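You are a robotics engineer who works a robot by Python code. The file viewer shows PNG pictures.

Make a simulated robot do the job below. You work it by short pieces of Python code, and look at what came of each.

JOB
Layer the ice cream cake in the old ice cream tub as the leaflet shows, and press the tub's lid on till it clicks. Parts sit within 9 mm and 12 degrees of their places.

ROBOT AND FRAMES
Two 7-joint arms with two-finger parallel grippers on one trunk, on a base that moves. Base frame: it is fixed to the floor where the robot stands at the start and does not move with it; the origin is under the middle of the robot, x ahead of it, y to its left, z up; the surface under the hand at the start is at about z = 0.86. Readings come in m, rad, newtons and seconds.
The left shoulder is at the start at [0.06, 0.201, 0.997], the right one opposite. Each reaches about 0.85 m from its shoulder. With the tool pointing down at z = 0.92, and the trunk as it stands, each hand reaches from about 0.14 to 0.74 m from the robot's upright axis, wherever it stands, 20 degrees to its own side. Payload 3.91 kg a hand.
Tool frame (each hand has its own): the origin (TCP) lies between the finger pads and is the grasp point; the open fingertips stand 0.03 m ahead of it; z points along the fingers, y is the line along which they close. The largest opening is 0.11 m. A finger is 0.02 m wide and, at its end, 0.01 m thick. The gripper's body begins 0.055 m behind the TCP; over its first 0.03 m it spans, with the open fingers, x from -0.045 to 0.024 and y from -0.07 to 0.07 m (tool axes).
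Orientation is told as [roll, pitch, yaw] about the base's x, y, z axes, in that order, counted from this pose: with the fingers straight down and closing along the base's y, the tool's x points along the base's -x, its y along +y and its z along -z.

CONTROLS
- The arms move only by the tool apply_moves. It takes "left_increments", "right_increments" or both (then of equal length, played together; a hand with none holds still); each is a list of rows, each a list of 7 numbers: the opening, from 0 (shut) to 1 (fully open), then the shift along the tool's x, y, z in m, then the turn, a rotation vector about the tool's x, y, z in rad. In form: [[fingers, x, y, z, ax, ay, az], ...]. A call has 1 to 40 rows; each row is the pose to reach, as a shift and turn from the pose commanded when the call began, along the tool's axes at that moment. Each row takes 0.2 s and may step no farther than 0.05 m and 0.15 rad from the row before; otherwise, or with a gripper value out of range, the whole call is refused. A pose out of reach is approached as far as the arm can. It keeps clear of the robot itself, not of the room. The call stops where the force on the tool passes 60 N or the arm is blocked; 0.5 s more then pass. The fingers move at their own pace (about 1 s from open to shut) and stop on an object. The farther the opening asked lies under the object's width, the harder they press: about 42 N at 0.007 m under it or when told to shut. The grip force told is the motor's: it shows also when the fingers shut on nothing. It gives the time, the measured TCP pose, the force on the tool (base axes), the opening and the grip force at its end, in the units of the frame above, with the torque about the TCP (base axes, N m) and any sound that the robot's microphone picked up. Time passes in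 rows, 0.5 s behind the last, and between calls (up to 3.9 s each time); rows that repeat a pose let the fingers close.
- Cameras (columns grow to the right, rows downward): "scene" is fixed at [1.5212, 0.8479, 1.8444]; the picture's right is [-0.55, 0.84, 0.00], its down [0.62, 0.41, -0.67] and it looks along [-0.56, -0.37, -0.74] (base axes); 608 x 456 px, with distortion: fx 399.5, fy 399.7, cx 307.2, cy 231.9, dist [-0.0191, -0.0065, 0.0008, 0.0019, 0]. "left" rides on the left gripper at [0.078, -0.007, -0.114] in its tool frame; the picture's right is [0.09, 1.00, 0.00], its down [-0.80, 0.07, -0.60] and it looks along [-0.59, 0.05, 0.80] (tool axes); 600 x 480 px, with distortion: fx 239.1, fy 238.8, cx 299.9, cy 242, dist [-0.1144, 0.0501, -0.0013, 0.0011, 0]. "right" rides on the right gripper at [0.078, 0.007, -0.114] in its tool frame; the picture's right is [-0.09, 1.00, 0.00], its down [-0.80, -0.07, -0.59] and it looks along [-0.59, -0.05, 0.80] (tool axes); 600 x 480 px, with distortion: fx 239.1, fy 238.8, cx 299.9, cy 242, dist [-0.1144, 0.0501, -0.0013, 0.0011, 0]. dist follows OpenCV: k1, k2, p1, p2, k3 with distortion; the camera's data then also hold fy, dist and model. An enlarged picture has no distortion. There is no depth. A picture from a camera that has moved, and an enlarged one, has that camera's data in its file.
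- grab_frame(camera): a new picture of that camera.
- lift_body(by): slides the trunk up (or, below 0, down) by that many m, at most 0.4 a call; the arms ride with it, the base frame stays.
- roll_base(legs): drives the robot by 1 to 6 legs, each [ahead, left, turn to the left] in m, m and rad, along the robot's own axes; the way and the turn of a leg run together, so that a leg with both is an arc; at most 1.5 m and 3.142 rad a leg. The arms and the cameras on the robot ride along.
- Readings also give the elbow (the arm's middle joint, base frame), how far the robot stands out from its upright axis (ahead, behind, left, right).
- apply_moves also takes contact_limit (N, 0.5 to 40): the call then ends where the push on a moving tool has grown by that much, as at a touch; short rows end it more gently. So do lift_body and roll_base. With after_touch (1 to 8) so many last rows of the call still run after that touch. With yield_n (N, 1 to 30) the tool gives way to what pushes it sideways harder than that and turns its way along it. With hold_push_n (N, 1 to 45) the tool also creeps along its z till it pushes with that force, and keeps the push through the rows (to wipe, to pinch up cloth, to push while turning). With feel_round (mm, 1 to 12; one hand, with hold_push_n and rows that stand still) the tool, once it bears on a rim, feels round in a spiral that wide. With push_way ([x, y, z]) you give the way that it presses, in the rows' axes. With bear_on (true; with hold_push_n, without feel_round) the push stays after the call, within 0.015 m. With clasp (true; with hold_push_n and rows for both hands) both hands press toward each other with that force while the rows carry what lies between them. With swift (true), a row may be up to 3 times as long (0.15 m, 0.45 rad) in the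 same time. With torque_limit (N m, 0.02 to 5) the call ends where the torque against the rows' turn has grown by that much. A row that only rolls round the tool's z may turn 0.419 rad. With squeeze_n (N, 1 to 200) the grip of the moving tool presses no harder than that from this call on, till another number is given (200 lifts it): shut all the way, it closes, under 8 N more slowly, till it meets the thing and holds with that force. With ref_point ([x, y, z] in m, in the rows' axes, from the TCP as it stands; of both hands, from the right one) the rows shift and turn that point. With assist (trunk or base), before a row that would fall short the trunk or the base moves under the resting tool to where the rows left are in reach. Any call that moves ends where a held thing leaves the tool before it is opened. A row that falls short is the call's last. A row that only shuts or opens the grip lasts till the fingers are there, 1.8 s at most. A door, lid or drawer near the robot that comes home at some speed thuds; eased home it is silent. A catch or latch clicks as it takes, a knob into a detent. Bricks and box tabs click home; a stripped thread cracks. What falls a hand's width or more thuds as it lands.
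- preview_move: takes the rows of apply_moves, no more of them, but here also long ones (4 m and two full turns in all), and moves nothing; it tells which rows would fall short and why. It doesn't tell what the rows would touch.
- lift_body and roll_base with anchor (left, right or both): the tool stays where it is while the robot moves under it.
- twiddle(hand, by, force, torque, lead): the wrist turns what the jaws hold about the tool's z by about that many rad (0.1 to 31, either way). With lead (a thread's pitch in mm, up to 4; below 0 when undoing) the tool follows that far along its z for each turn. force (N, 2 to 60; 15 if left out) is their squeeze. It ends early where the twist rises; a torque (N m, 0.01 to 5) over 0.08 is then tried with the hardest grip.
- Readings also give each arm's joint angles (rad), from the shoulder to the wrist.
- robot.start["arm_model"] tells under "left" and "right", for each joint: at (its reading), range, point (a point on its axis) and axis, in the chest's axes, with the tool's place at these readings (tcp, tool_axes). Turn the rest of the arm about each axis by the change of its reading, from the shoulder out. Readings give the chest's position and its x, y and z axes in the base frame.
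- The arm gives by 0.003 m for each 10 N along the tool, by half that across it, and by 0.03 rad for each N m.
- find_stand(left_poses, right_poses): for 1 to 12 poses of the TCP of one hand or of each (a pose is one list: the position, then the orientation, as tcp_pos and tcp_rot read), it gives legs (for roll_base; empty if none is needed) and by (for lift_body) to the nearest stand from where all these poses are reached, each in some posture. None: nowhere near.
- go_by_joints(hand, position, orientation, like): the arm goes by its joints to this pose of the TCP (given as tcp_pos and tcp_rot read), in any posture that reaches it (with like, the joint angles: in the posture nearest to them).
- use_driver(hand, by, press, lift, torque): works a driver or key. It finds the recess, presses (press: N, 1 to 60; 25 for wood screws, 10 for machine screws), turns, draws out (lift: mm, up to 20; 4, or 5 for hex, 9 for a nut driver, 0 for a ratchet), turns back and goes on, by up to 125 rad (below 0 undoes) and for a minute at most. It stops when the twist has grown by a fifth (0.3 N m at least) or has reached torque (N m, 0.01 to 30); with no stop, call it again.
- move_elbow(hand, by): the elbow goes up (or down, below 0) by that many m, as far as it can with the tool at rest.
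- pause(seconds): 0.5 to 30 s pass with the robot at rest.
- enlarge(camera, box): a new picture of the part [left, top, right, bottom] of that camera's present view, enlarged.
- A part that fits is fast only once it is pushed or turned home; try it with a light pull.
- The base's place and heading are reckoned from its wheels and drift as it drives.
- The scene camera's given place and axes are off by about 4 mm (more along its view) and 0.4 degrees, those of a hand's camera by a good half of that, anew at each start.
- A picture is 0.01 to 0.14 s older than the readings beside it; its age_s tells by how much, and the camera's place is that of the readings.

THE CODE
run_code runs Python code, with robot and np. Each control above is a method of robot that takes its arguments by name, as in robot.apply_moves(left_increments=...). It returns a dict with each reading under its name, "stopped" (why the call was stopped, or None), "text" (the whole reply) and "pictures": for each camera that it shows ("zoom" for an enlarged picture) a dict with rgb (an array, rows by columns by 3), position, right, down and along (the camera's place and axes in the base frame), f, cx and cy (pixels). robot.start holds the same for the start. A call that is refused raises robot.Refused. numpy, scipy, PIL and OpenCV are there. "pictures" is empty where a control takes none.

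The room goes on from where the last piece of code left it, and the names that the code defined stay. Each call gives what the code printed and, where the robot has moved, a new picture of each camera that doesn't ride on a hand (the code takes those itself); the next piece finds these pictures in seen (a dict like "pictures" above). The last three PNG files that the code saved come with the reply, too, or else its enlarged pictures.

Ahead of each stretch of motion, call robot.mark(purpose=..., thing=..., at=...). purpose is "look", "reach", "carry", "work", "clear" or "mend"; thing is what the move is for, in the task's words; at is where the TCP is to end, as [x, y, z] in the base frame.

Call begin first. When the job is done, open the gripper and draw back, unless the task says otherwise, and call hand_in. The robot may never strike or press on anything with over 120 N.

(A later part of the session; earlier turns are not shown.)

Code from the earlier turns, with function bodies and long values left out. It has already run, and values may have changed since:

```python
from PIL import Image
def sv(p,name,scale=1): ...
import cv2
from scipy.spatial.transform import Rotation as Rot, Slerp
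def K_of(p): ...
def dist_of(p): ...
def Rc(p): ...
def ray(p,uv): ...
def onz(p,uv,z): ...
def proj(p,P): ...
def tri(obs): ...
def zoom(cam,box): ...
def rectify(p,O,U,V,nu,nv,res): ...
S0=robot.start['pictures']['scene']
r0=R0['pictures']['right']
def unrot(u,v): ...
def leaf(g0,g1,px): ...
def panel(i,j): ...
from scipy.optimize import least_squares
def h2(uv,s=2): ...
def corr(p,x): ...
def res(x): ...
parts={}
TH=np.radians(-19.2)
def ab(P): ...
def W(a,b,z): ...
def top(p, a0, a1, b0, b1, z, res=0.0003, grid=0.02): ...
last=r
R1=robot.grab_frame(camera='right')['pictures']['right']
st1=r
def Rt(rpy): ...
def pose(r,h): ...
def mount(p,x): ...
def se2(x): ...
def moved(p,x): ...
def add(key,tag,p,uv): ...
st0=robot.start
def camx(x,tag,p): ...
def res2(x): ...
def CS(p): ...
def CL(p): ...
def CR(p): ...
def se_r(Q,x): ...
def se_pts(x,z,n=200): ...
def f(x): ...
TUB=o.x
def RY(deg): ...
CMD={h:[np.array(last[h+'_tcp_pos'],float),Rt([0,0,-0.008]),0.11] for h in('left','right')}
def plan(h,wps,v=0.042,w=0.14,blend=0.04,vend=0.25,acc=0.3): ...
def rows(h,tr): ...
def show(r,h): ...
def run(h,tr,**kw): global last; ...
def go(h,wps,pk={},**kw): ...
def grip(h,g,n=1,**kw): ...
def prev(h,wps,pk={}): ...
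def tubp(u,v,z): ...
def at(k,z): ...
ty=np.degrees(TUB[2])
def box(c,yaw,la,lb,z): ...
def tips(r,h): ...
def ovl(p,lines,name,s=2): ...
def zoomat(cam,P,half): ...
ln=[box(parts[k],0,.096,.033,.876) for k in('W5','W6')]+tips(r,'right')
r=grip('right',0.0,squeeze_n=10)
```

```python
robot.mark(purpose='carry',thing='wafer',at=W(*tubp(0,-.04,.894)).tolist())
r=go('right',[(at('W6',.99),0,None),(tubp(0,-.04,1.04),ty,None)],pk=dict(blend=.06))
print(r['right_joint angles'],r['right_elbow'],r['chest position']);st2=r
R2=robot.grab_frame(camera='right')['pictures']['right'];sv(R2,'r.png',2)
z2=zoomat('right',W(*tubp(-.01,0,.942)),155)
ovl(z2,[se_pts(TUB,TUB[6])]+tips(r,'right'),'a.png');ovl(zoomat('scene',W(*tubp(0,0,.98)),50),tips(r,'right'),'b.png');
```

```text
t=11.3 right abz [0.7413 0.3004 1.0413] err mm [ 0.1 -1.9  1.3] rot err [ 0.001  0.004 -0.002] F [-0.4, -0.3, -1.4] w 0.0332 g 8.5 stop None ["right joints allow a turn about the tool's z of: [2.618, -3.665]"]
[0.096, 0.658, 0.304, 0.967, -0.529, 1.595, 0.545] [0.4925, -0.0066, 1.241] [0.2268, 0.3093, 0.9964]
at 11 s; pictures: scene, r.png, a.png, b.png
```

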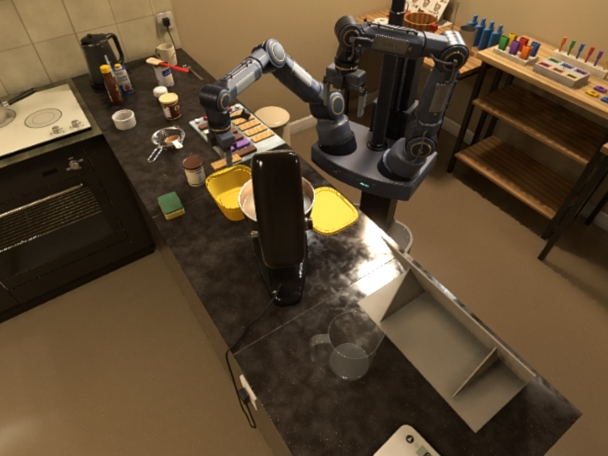

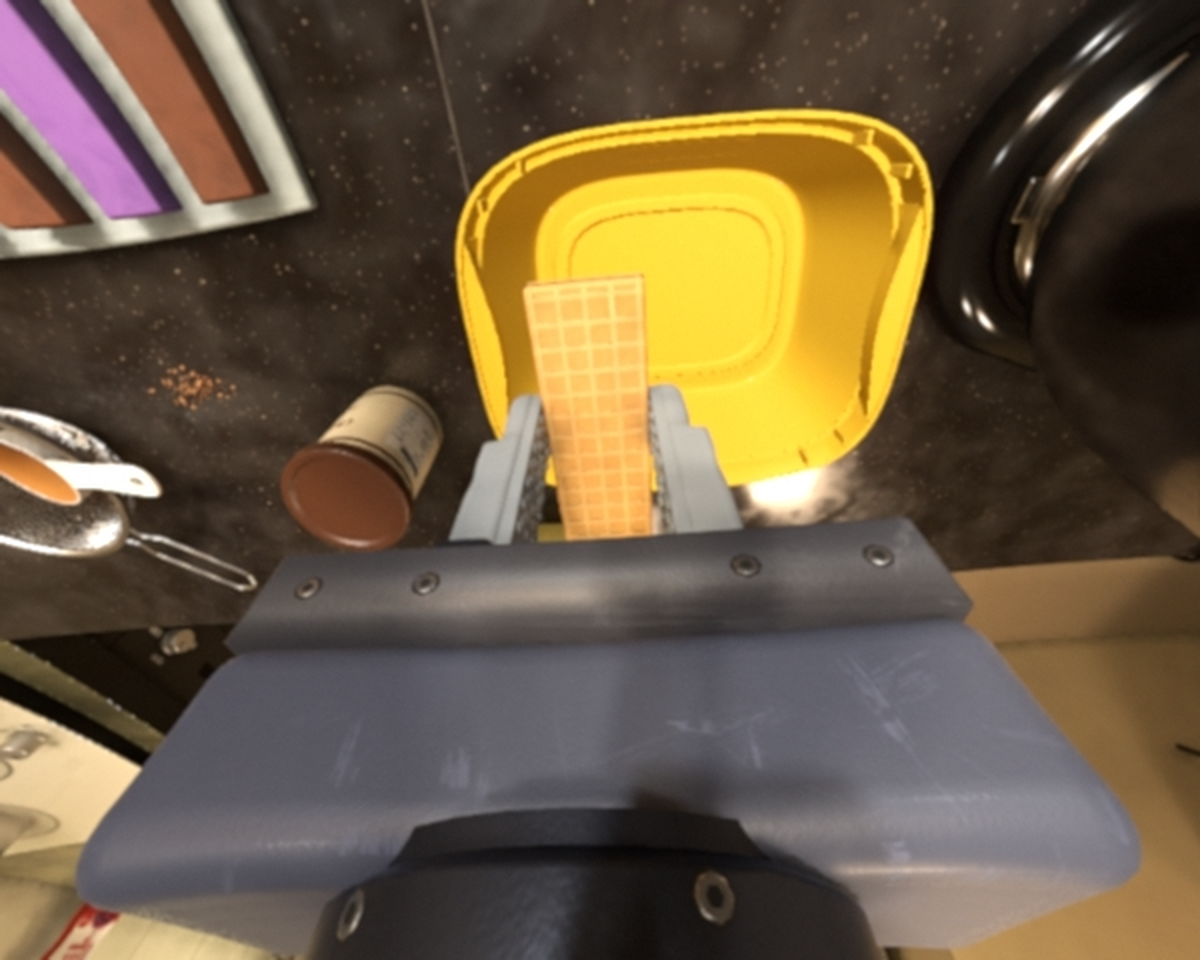

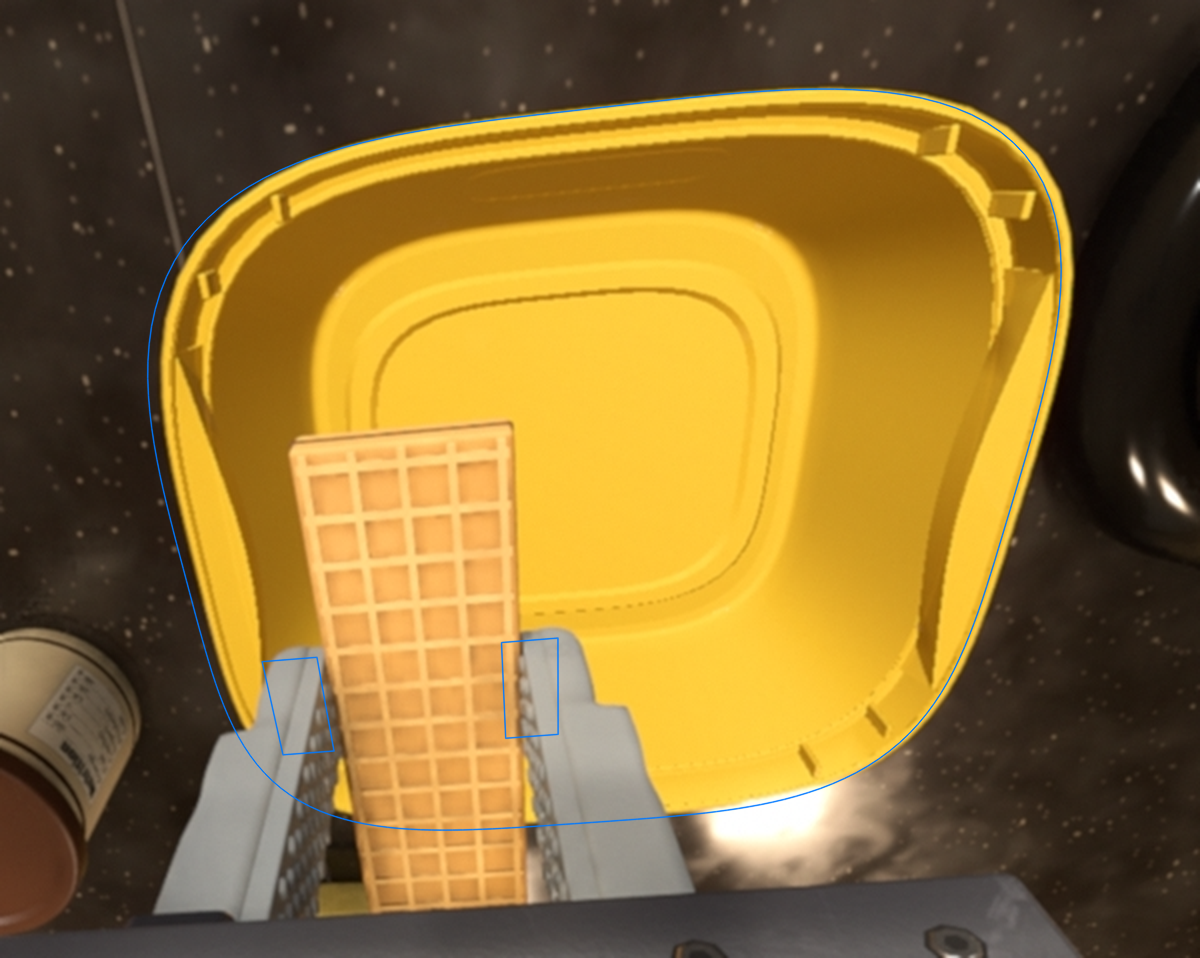

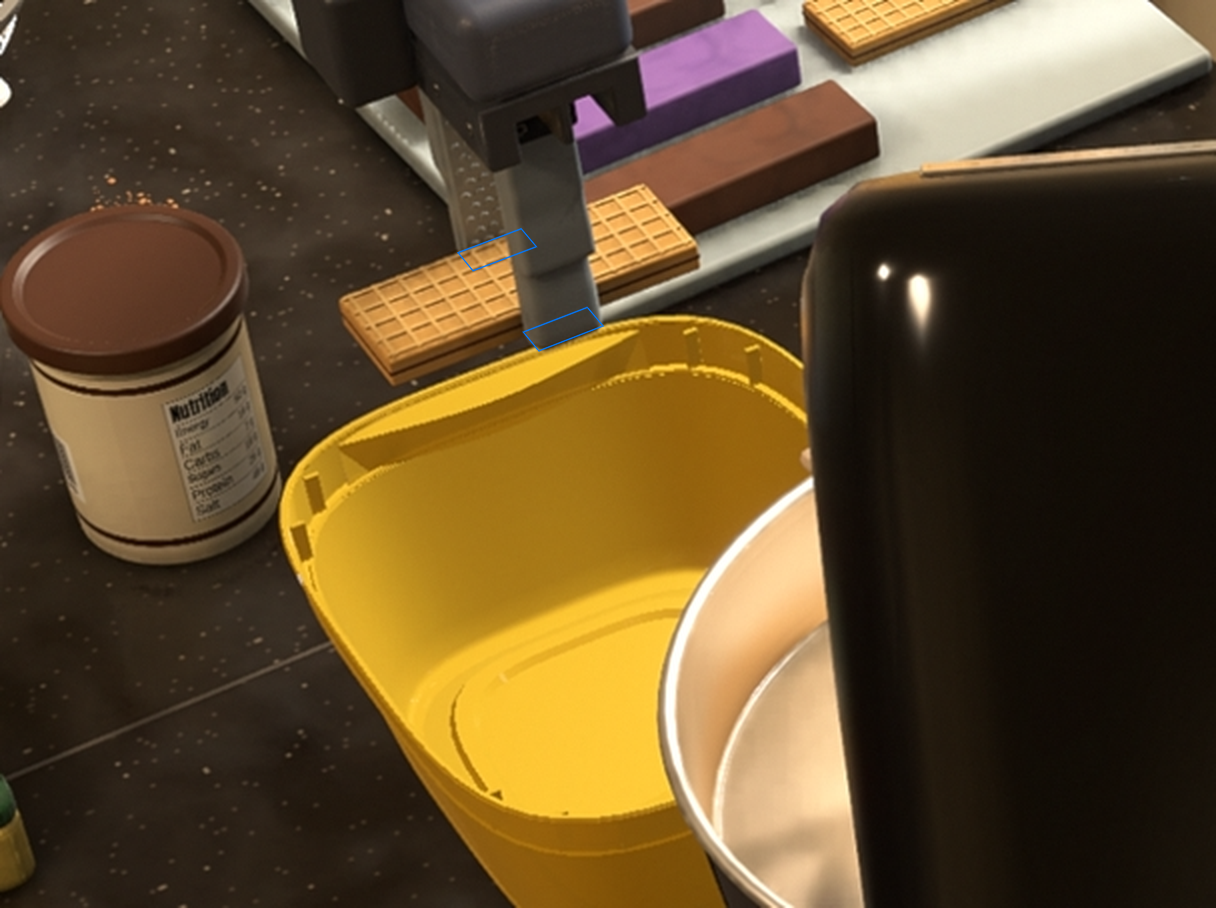

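```python
r2=[(243,720),(205,610),(175,490),(161,380),(168,295),(195,238),(240,196),(310,160),(400,134),(550,111),(700,95),(830,86),(920,93),(990,117),(1040,162),(1067,225),(1072,300),(1055,385),(1022,500),(985,615),(945,697),(900,750),(840,785),(760,803),(680,812)]
Q=ab(onz(z2,h2(r2),.9416))
o=least_squares(lambda x:se_r(Q,x)*1000,TUB[:6],x_scale=[.01,.01,.1,.01,.01,1]);print(o.x,np.degrees(o.x[2]),o.fun.round(1))
Q=ab(onz(z2,h2([(178,355),(1052,272),(932,685)]),.939));print(Q,np.degrees(np.arctan2(Q[1,0]-Q[0,0],Q[1,1]-Q[0,1])),(Q[0]+Q[2])/2)
for st,p_ in((st0,r0),(st1,R1),(st2,R2)):
    T,R=pose(st,'right');print(R.T@(p_['position']-T),Rot.from_matrix(R.T@Rc(p_).T).as_rotvec())
T,R,_=CMD['right'];print(R.T@(R2['position']-T),Rot.from_matrix(R.T@Rc(R2).T).as_rotvec())
# wafer in hand as the scene camera and hand camera see it
zs=zoomat('scene',W(*tubp(0,0,.98)),50)
for us,ur in(((646,183),(290,450)),((698,246),(513,433))): 
    X,e=tri([(zs,h2(us)),(z2,h2(ur))]);print(ab(X),e)
print(ab(onz(zs,h2([(646,183),(698,246),(390,366),(339,300)]),1.016)).mean(0),ab(T))
```

```text
[ 0.7437  0.3449 -0.0668  0.085   0.1007  3.7417] -3.827393584357087 [-0.8  0.2  0.3 -0.2  0.3  0.4  0.  -0.2  0.   0.3  0.3  0.3  0.  -0.4 -0.8 -0.6  0.1  0.   0.2  0.2 -0.1  0.6  1.  -0.4 -0.7]
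[[0.6874 0.255  0.939 ]
 [0.7002 0.4421 0.939 ]
 [0.7977 0.4351 0.939 ]] 3.9134291063663316 [0.7426 0.3451 0.939 ]
[ 0.0748  0.0062 -0.1137] [-0.4836 -0.528   1.5983]
[ 0.0752  0.0059 -0.1163] [-0.4834 -0.5248  1.5991]
[ 0.076   0.0088 -0.114 ] [-0.4816 -0.5248  1.5972]
[ 0.0753  0.0071 -0.1156] [-0.4772 -0.5232  1.5994]
[0.694  0.2895 1.0201] [0.0010747798615894431, 0.0010747798615897588]
[0.6966 0.3223 1.0191] [0.0007415197723850092, 0.0007415197723851946]
[0.7421 0.2981 1.016 ] [0.7413 0.3024 1.04  ]
at 11 s; pictures: 076_zoom.png
```

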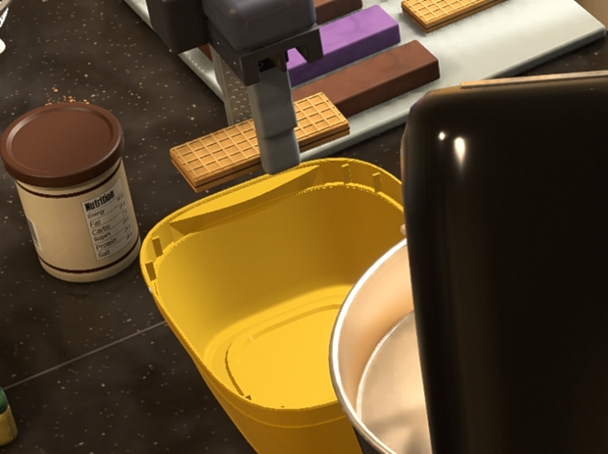

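```python
TUB[:6]=[.7436,.344,np.radians(-3.8),.085,.1007,3.74];ty=-3.8
r=go('right',[(tubp(0,-.04,.905),ty,None)])
r=go('right',[(tubp(0,-.04,.888),ty,None)],pk=dict(v=.003),contact_limit=2.5)
def cake_w(z): return [box(tubp(0,v,0),ty,.096,.033,z) for v in(-.04,0,.04)]
def cake_b(z): return [box(tubp(u,0,0),ty,.030,.116,z) for u in(-.036,0,.036)]
ovl(zoomat('right',W(*tubp(0,-.01,.87)),140),cake_w(.870),'a.png');ovl(zoomat('scene',W(*tubp(0,0,.92)),42),cake_w(.870),'b.png');
```

```text
t=13.1 right abz [0.7407 0.3037 0.9058] err mm [-0.2 -0.4  0.8] rot err [-0.004  0.001 -0.008] F [0.1, 0.7, -0.6] w 0.0332 g 8.8 stop None ["right joints allow a turn about the tool's z of: [2.967, -3.84]"]
t=15.2 right abz [0.7418 0.3027 0.8955] err mm [0. 0. 0.] rot err [-0.004  0.001 -0.008] F [0.4, 0.2, 0.2] w 0.0332 g 8.9 stop stopped in row 8 (right hand): the force on the tool changed by as much as was asked; the commanded pose now lies on the row's line, as far along as the tool got ["right joints allow a turn about the tool's z of: [2.967, -3.84]", "stopped in row 8 (right hand): the force on the tool changed by as much as was asked; the commanded pose now lies on the row's line, as far along as the tool got"]
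at 15 s; pictures: scene, a.png, b.png
```

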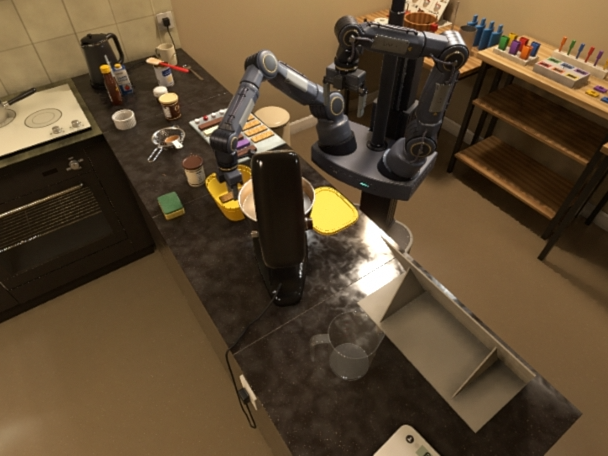

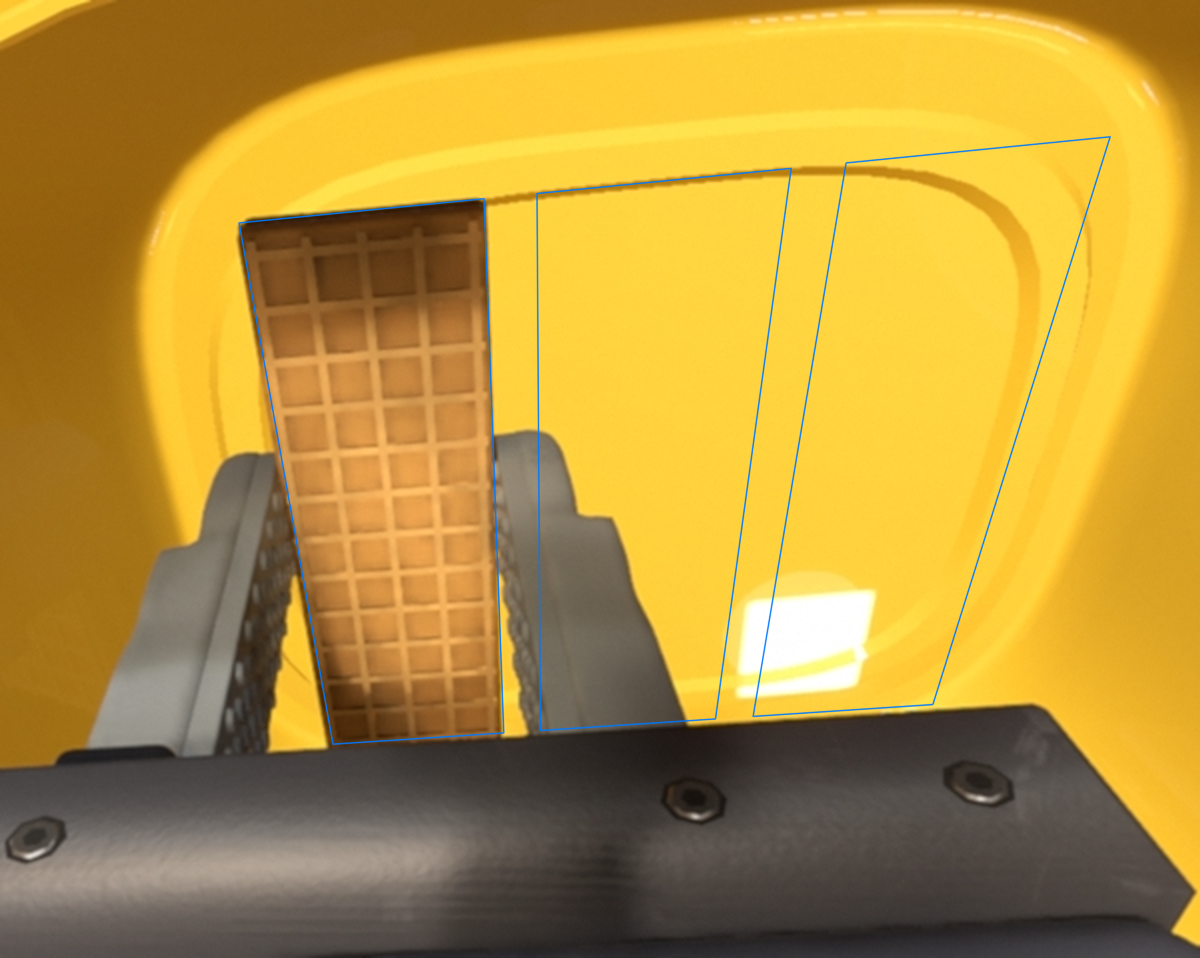

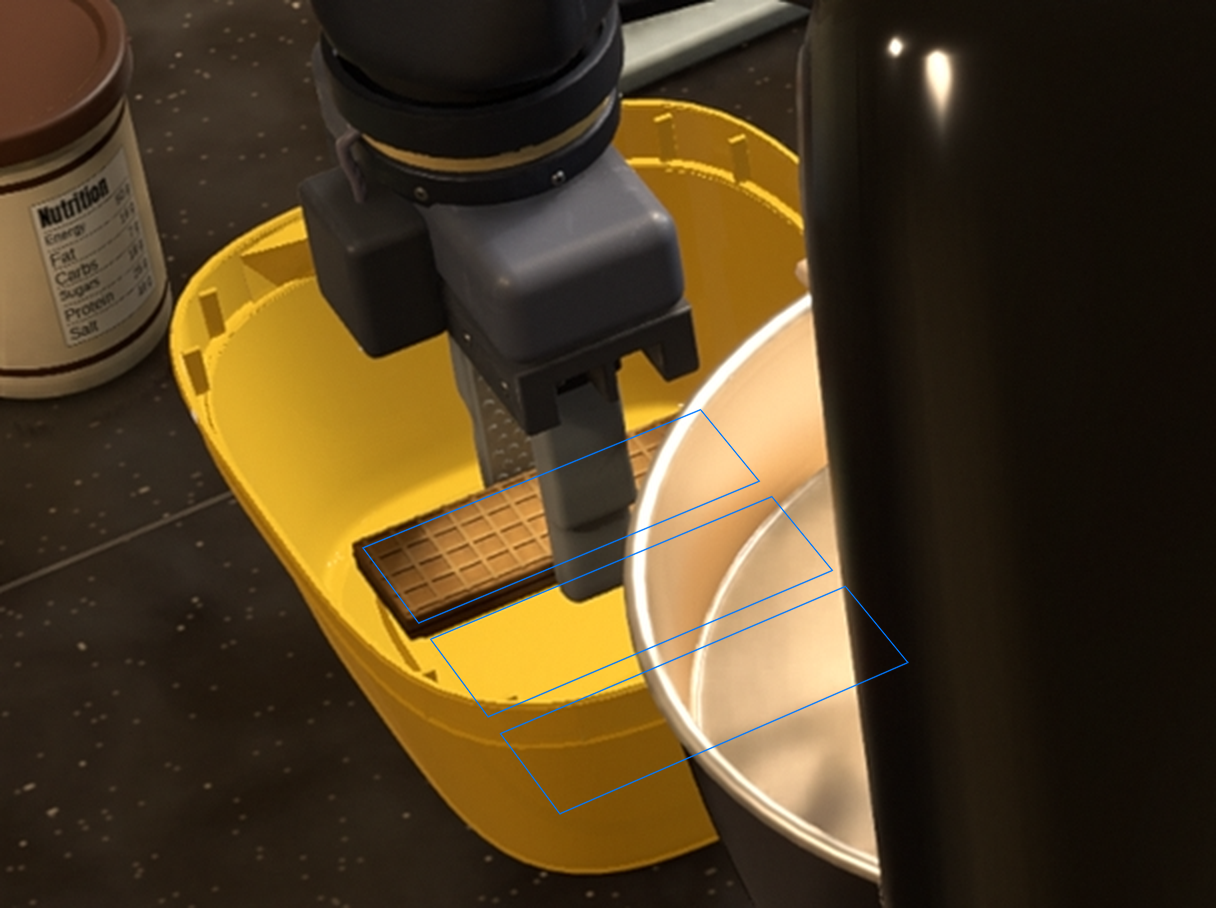

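```python
ZB=0.0008
def run(h,tr,**kw):
    global last
    p0=CMD[h][0].copy()
    r=robot.apply_moves(**{h+'_increments':rows(h,tr)},**kw);last=r
    CMD[h]=list(tr[-1])
    if r['stopped']:
        m=pose(r,h)[0]-[0,0,ZB];P=np.array([p0]+[t[0] for t in tr]);best=None
        for i in range(len(tr)):
            d=P[i+1]-P[i];t=np.clip((m-P[i])@d/(d@d+1e-12),0,1);q=P[i]+t*d
            if best is None or np.linalg.norm(q-m)<best[0]: best=(np.linalg.norm(q-m),q,i)
        CMD[h]=[best[1],tr[best[2]][1],tr[best[2]][2]]
    show(r,h);return r
def show(r,h):
    p,R=pose(r,h)
    extra=[l for l in r['text'].split('\n') if not any(l.startswith(k) for k in('t:','left_','right_','trunk tr','robot x','stands','chest','right joints','left joints','stopped'))]
    print(f"t={r['t']} {h} abz",ab(p),'err',(1000*(ab(p)-ab(CMD[h][0]))).round(1),Rot.from_matrix(R@CMD[h][1].T).as_rotvec().round(3),'F',r.get(h+'_mean force',r[h+'_force']),'w',r[h+'_width'],'g',r[h+'_grasp_force'],(r['stopped'] or '')[:90],extra or '')
CMD['right'][0]=W(*tubp(0,-.04,.8955-ZB))
CMD['right'][1]=Rot.from_rotvec([-0.001,0.001,-0.004]).as_matrix()@CMD['right'][1]
def here(h,z=None):
    q=ab(CMD[h][0])
    if z is not None: q[2]=z
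    return q
def need(c,msg):
    if not c: raise RuntimeError(msg)
def release(name,g):
    robot.mark(purpose='clear',thing=name,at=W(*here('right',1.0)).tolist())
    return grip('right',g)
def fetch(k,name,zg,op,wexp,sq=10,via=None,yaw=0):
    robot.mark(purpose='reach',thing=name,at=W(*at(k,zg)).tolist())
    up=here('right',1.015) if via is None else via
    w=[(here('right',here('right')[2]+.035),None,None)] if via is not None else []
    r=go('right',w+[(up,None,None),(at(k,.985),yaw,op),(at(k,zg),yaw,None)],pk=dict(blend=[.01]*len(w)+[.035,.045],vend=.16))
    need(not r['stopped'] and abs(r['right_force'][2])<4,'touch on the way')
    r=grip('right',0.0,squeeze_n=sq)
    need(abs(r['right_width']-wexp)<.004,'width')
    return r
def carry(name,u,v,z,yaw,v_in=None):
    robot.mark(purpose='carry',thing=name,at=W(*tubp(u,v,z)).tolist())
    if v_in is None: w=[(tubp(u,v,1.015),yaw,None)];bl=[.045,.035]
    else: w=[(tubp(u,v_in,1.015),yaw,None),(tubp(u,v,z+.02),yaw,None)];bl=[.045,.035,.01]
    r=go('right',[(here('right',.995),None,None)]+w+[(tubp(u,v,z),yaw,None)],pk=dict(blend=bl,vend=.18))
    need(not r['stopped'],'stopped');return r
def touch(dz=.008,lim=2.5):
    q=here('right');q[2]-=dz
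    return go('right',[(q,None,None)],pk=dict(v=.002,acc=1,vend=1),contact_limit=lim)
def look(lines,u=0,v=0,z=.87,half=150):
    ovl(zoomat('right',W(*tubp(u,v,z)),half),lines,'a.png');ovl(zoomat('scene',W(*tubp(0,0,.92)),42),lines+[se_pts(TUB,TUB[6])],'b.png')
release('wafer',.043)
fetch('W5','wafer',.8995,.043,.033)
carry('wafer',0,.04,.899,ty,v_in=.015)
touch()
look(cake_w(.871),v=.01)
```

```text
t=15.9 right abz [0.7392 0.3032 0.8956] err [-1.7 -0.9  0.9] [-0.003  0.001 -0.004] F [0.01, -0.1, -0.2] w 0.0435 g 0.2  
t=19.7 right abz [0.4687 0.0717 0.9   ] err [0.9 1.2 0.5] [ 0.    -0.005  0.   ] F [2.2, 1.2, 6.8] w 0.0432 g 0.1  
Traceback (most recent call last):
  File "code25", line 50, in <module>
    fetch('W5','wafer',.8995,.043,.033)
    ~~~~~^^^^^^^^^^^^^^^^^^^^^^^^^^^^^^
  File "code25", line 34, in fetch
    need(not r['stopped'] and abs(r['right_force'][2])<4,'touch on the way')
    ~~~~^^^^^^^^^^^^^^^^^^^^^^^^^^^^^^^^^^^^^^^^^^^^^^^^^^^^^^^^^^^^^^^^^^^^
  File "code25", line 25, in need
    if not c: raise RuntimeError(msg)
              ^^^^^^^^^^^^^^^^^^^^^^^
RuntimeError: touch on the way
at 20 s; pictures: scene
```

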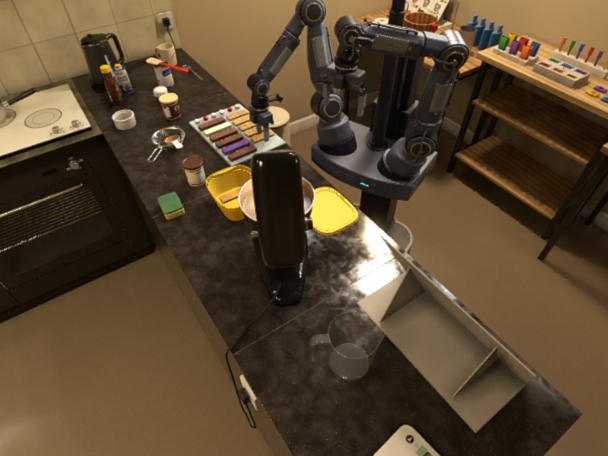

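```python
r=last
ln=[box(parts[k],0,.096,.033,.876) for k in('W5','W4')]+tips(r,'right')
zz=zoomat('right',W(*at('W5',.88)),120)
ovl(zz,ln,'a.png');ovl(zoomat('scene',W(*at('W5',.88)),22),ln,'b.png');ovl(zoomat('scene',W(*tubp(0,0,.92)),42),cake_w(.871)+[se_pts(TUB,TUB[6])],'c.png')
def camtcp(h='right'):
    p=robot.grab_frame(camera=h)['pictures'][h]
    R=Rc(p).T@Rot.from_rotvec([-0.4825,-0.5255,1.5985]).as_matrix().T
    T=p['position']-R@np.array([.0753,.007,-.1148])
    return ab(T),Rot.from_matrix(R@CMD[h][1].T).as_rotvec().round(3)
print(camtcp(),ab(CMD['right'][0]),r['right_wrist_torque'])
```

```text
(array([0.467 , 0.0708, 0.8987]), array([-0.003, -0.007,  0.002])) [0.4678 0.0705 0.8995] [-0.09, 0.05, 0.0]
at 20 s; pictures: a.png, b.png, c.png
```

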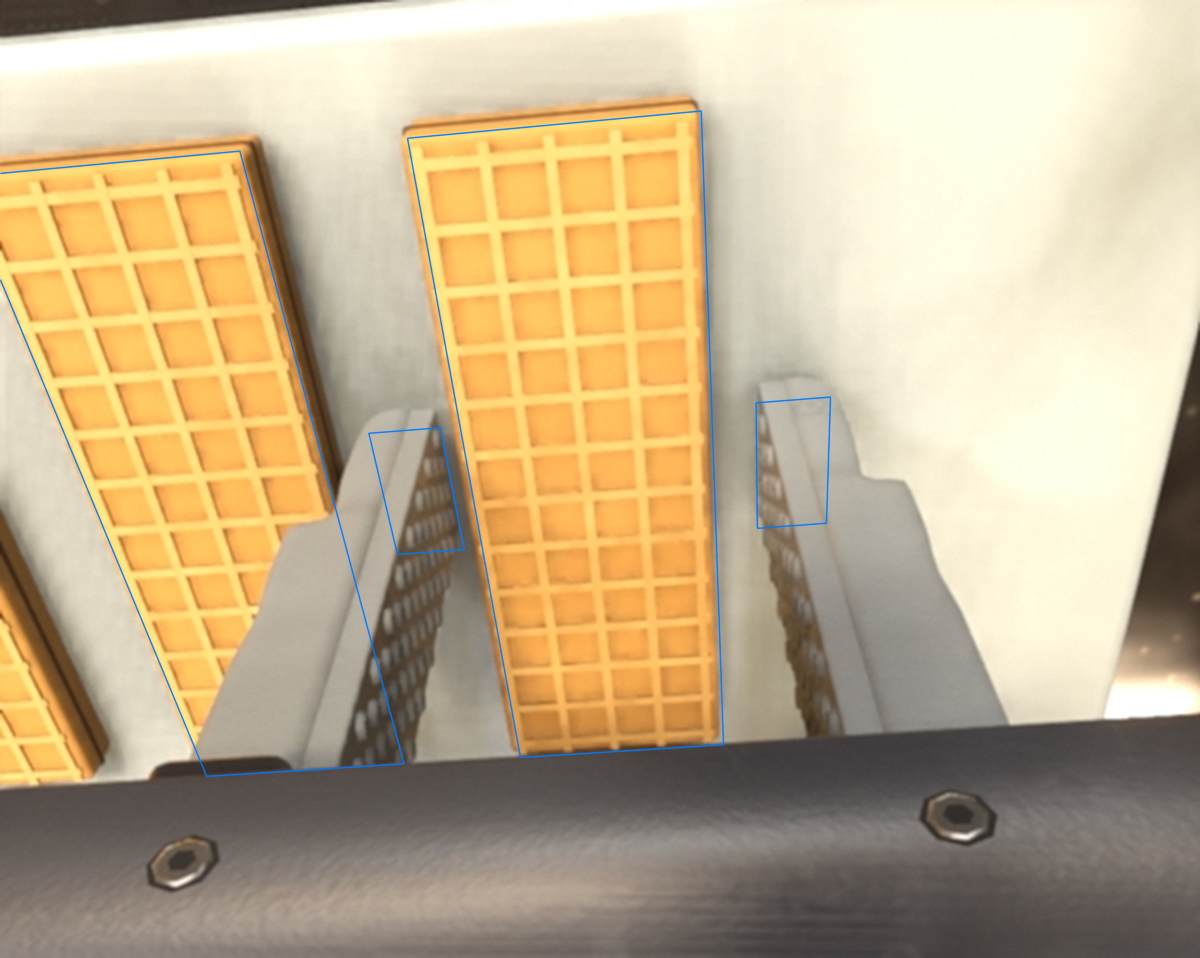

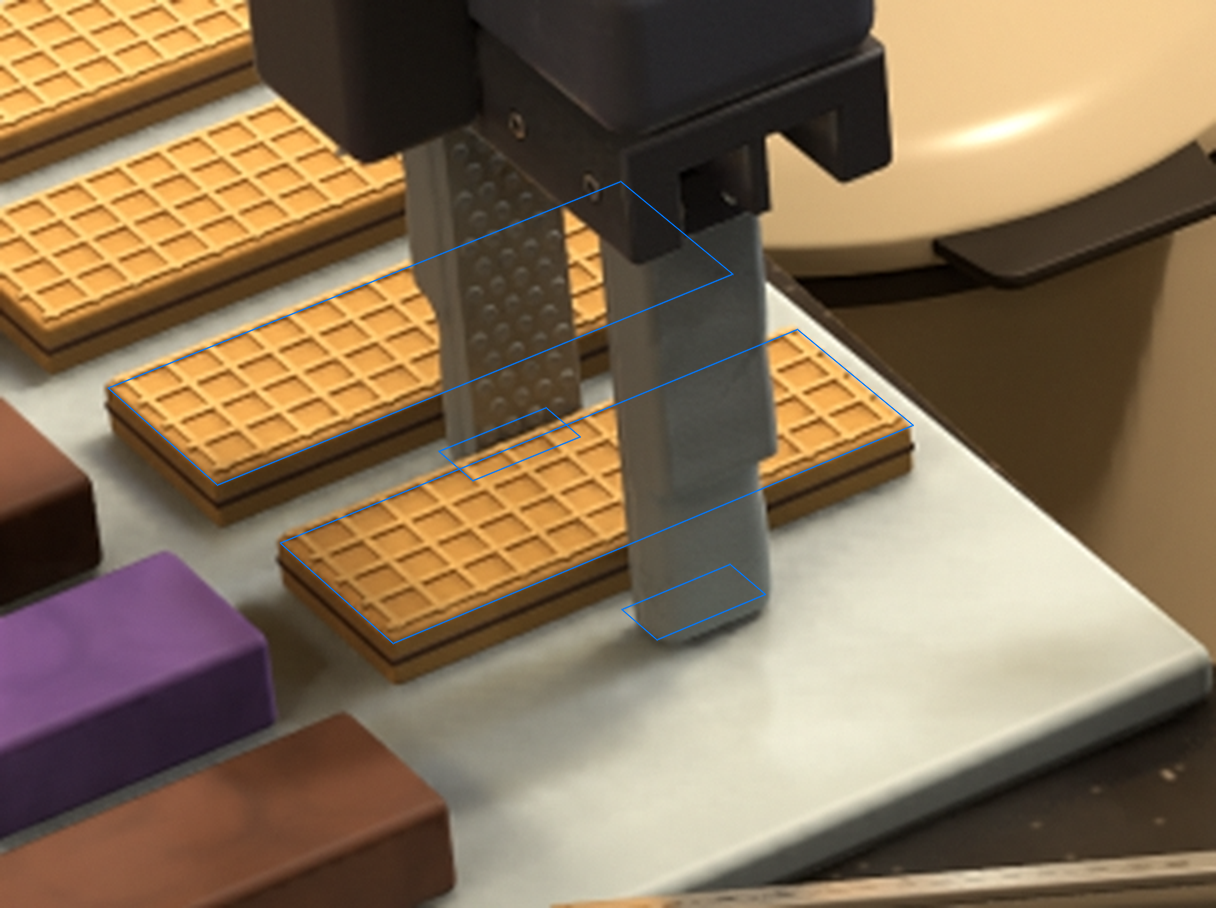

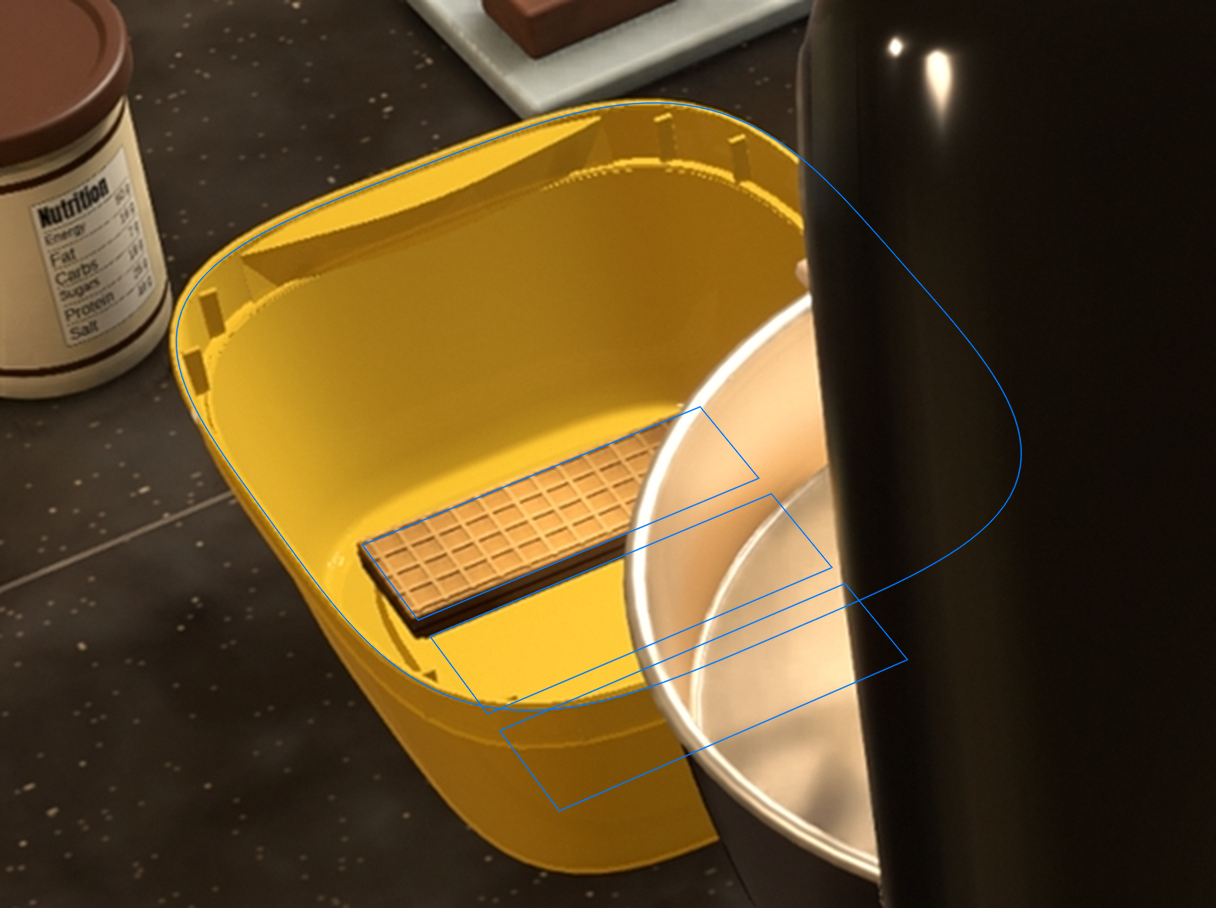

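```python
ZB=0.0008
CMD['right'][0][2]=.898
CMD['right'][1]=Rot.from_rotvec([-0.001,-0.002,0]).as_matrix()@CMD['right'][1]
p=W(*at('W5',.9012))
r=run('right',[(p,RY(0),0.0),(p,RY(0),0.0),(p,RY(0),0.0),(p,RY(0),0.0)],squeeze_n=10);print(camtcp())
need(abs(r['right_width']-.033)<.003,'w')
carry('wafer',0,.04,.900,ty,v_in=.015);print(camtcp())
touch();print(camtcp())
look(cake_w(.871),v=.01)
```

```text
t=20.7 right abz [0.4684 0.07   0.9003] err [ 0.6 -0.5 -0.9] [ 0.002 -0.002 -0.001] F [0.03, -0.17, -0.09] w 0.033 g 9.7  
(array([0.4669, 0.0704, 0.9031]), array([ 0.001, -0.   ,  0.002]))
t=24.8 right abz [0.7473 0.3841 0.901 ] err [1.1 0.2 1. ] [-0.001 -0.001  0.001] F [0.3, 0.7, 0.0] w 0.033 g 9.0  
(array([0.7457, 0.3845, 0.9019]), array([0.   , 0.   , 0.005]))
t=26.2 right abz [0.7451 0.3835 0.8959] err [-1.1 -0.4  0.8] [-0.    -0.003  0.001] F [0.4, 0.0, 1.2] w 0.033 g 9.3 stopped in row 5 (right hand): the force on the tool changed by as much as was asked; the  
(array([0.7448, 0.3844, 0.8973]), array([-0.002, -0.002,  0.006]))
at 26 s; pictures: scene, a.png, b.png
```

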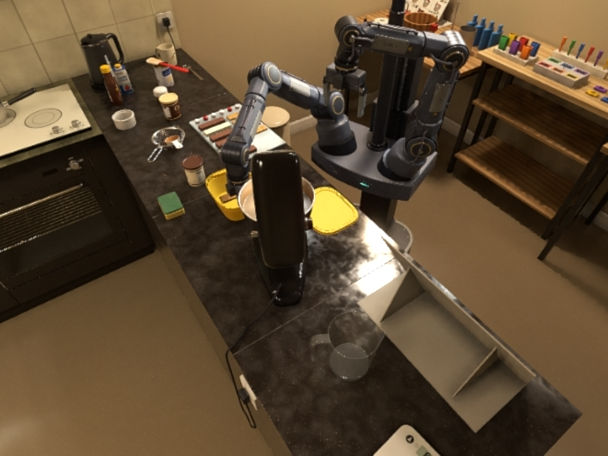

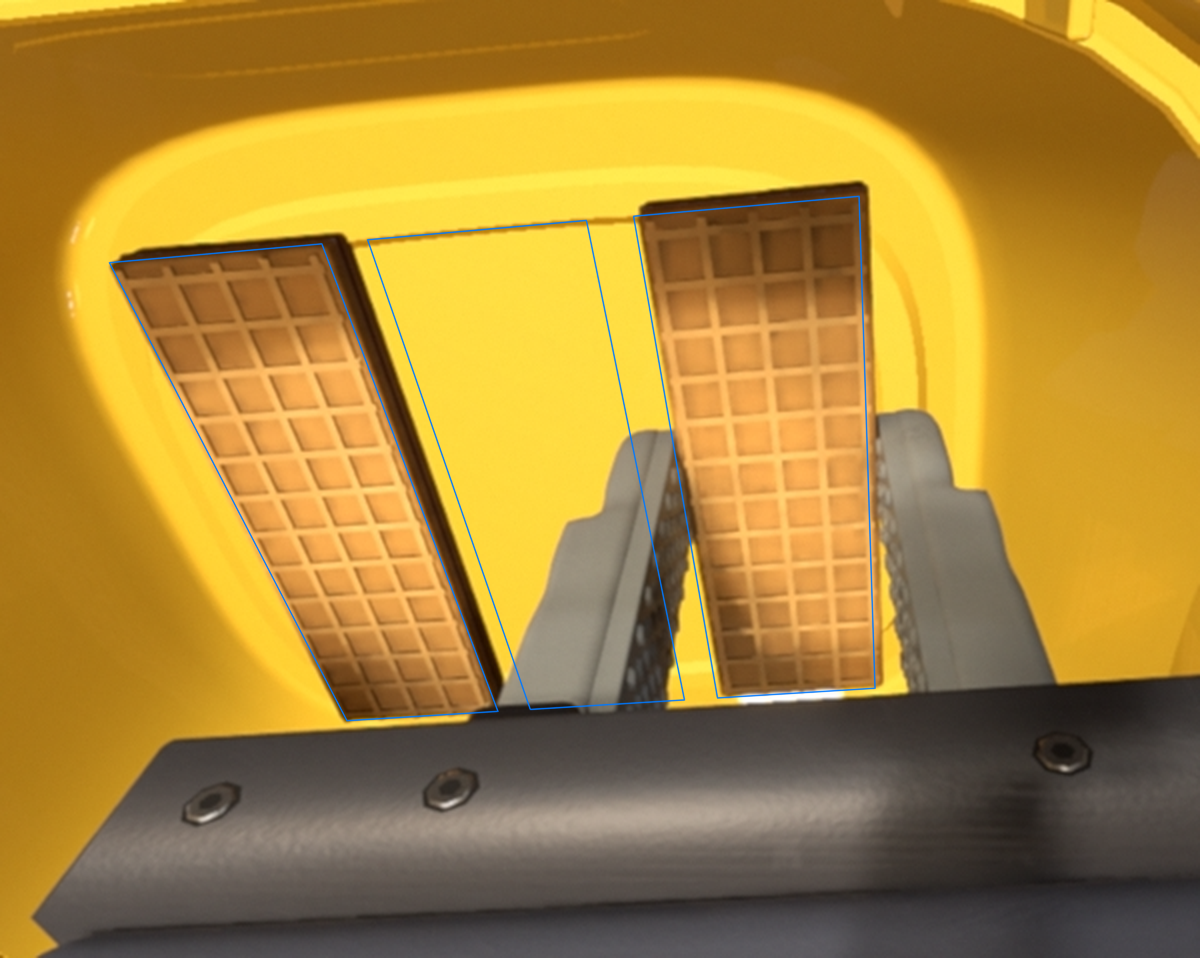

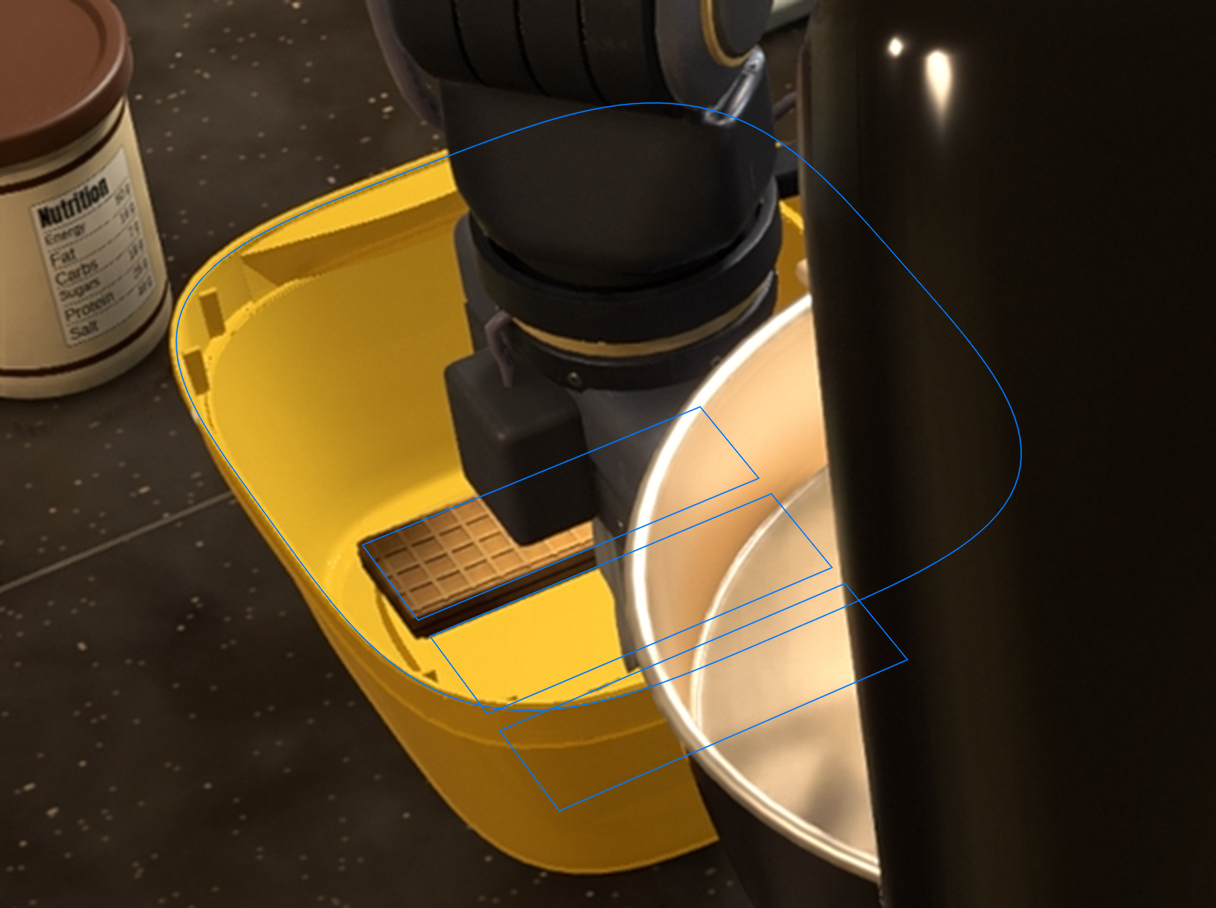

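```python
ZB=0
def meas(h,r):
    c,e=camtcp(h) if h=='right' else (ab(pose(r,h)[0]),0)
    return (W(*c)+pose(r,h)[0])/2
def run(h,tr,**kw):
    global last
    p0=CMD[h][0].copy()
    r=robot.apply_moves(**{h+'_increments':rows(h,tr)},**kw);last=r
    CMD[h]=list(tr[-1]);m=meas(h,r)
    if r['stopped']:
        P=np.array([p0]+[t[0] for t in tr]);best=None
        for i in range(len(tr)):
            d=P[i+1]-P[i];t=np.clip((m-P[i])@d/(d@d+1e-12),0,1);q=P[i]+t*d
            if best is None or np.linalg.norm(q-m)<best[0]: best=(np.linalg.norm(q-m),q,i)
        CMD[h]=[best[1],tr[best[2]][1],tr[best[2]][2]]
    e=Rot.from_matrix(pose(r,h)[1]@CMD[h][1].T).as_rotvec()
    extra=[l for l in r['text'].split('\n') if not any(l.startswith(k) for k in('t:','left_','right_','trunk tr','robot x','stands','chest','right joints','left joints','stopped'))]
    print(f"t={r['t']} {h} abz",ab(m),'err',(1000*(ab(m)-ab(CMD[h][0]))).round(1),e.round(3),'F',r.get(h+'_mean force',r[h+'_force']),'w',r[h+'_width'],'g',r[h+'_grasp_force'],(r['stopped'] or '')[:90],extra or '')
    if not r['stopped'] and np.linalg.norm(r[h+'_force'])<3:
        CMD[h][0]=CMD[h][0]+.35*(m-CMD[h][0]);CMD[h][1]=Rot.from_rotvec(.12*e).as_matrix()@CMD[h][1]
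    return r
CMD['right'][0]=W(*tubp(-.0004,.04,.8965))
release('wafer',.043)
fetch('W4','wafer',.903,.043,.033,via=tubp(0,.012,1.015))
carry('wafer',0,0,.9042,ty)
look(cake_w(.871),v=0)
```

```text
t=26.8 right abz [0.7446 0.3837 0.8967] err [-1.2 -0.2  0.2] [ 0.001 -0.001  0.001] F [-0.2, -0.16, -0.24] w 0.0431 g 0.0  
t=31.1 right abz [0.4666 0.0175 0.9026] err [-0.9 -0.8 -0.4] [ 0.007  0.003 -0.002] F [-0.3, 0.0, -0.5] w 0.0431 g 0.2  
t=34.0 right abz [0.4667 0.0175 0.9026] err [-0.5 -0.6 -0.3] [ 0.001  0.001 -0.003] F [0.0, -0.06, 0.14] w 0.0001 g 18.4  
Traceback (most recent call last):
  File "code28", line 24, in <module>
    fetch('W4','wafer',.903,.043,.033,via=tubp(0,.012,1.015))
    ~~~~~^^^^^^^^^^^^^^^^^^^^^^^^^^^^^^^^^^^^^^^^^^^^^^^^^^^^
  File "code25", line 36, in fetch
    need(abs(r['right_width']-wexp)<.004,'width')
    ~~~~^^^^^^^^^^^^^^^^^^^^^^^^^^^^^^^^^^^^^^^^^
  File "code25", line 25, in need
    if not c: raise RuntimeError(msg)
              ^^^^^^^^^^^^^^^^^^^^^^^
RuntimeError: width
at 34 s; pictures: scene
```

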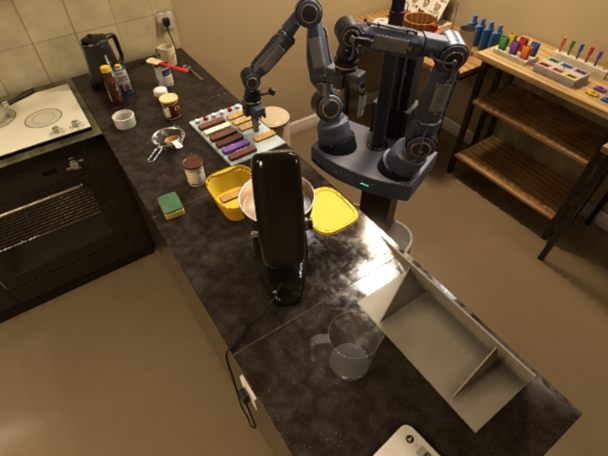

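```python
r=last;print(r['text'])
ln=[box(parts[k],0,.096,.033,.876) for k in('W3','W4')]+tips(r,'right')
ovl(zoomat('right',W(*at('W4',.88)),170),ln,'a.png');ovl(zoomat('scene',W(*at('W4',.88)),32),ln,'b.png');ovl(zoomat('left',W(*at('W5',.88)),75),ln,'c.png')
```

```text
t: 34.0
left_tcp_pos: [0.5344, 0.3156, 1.1974]
left_tcp_rot: [0.001, 0.001, -0.008]
left_force: [0.2, 0.4, 0.4]
left_mean force: [0.0, -0.06, 0.05]
left_wrist_torque: [0.05, -0.02, 0.03]
left_width: 0.1101
left_grasp_force: 0.0
left_joint angles: [-1.122, 0.284, -0.283, 1.323, -0.157, 1.806, 0.822]
left_elbow: [0.3296, 0.5406, 1.3298]
right_tcp_pos: [0.4468, -0.1365, 0.9032]
right_tcp_rot: [0.001, 0.002, -0.338]
right_force: [0.3, 0.0, -1.0]
right_mean force: [0.0, -0.06, 0.14]
right_wrist_torque: [0.02, 0.02, 0.01]
right_width: 0.0001
right_grasp_force: 18.4
right_joint angles: [0.677, -0.068, -0.173, 2.136, -0.328, 0.833, -0.33]
right_elbow: [0.2639, 0.0047, 1.3199]
right joints allow a turn about the tool's z of: [3.316, -2.618]
trunk travel left (down, up): [-0.441, 0.149]
robot x, y, heading: [0.2261, 0.3117, -0.005]
stands out: [0.361, 0.287, 0.308, 0.506]
chest position: [0.2259, 0.3088, 0.9983]
chest axes: [[1.0, -0.0088, -0.0008], [0.0088, 1.0, 0.0008], [0.0008, -0.0008, 1.0]]
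at 34 s; pictures: a.png, b.png, c.png
```

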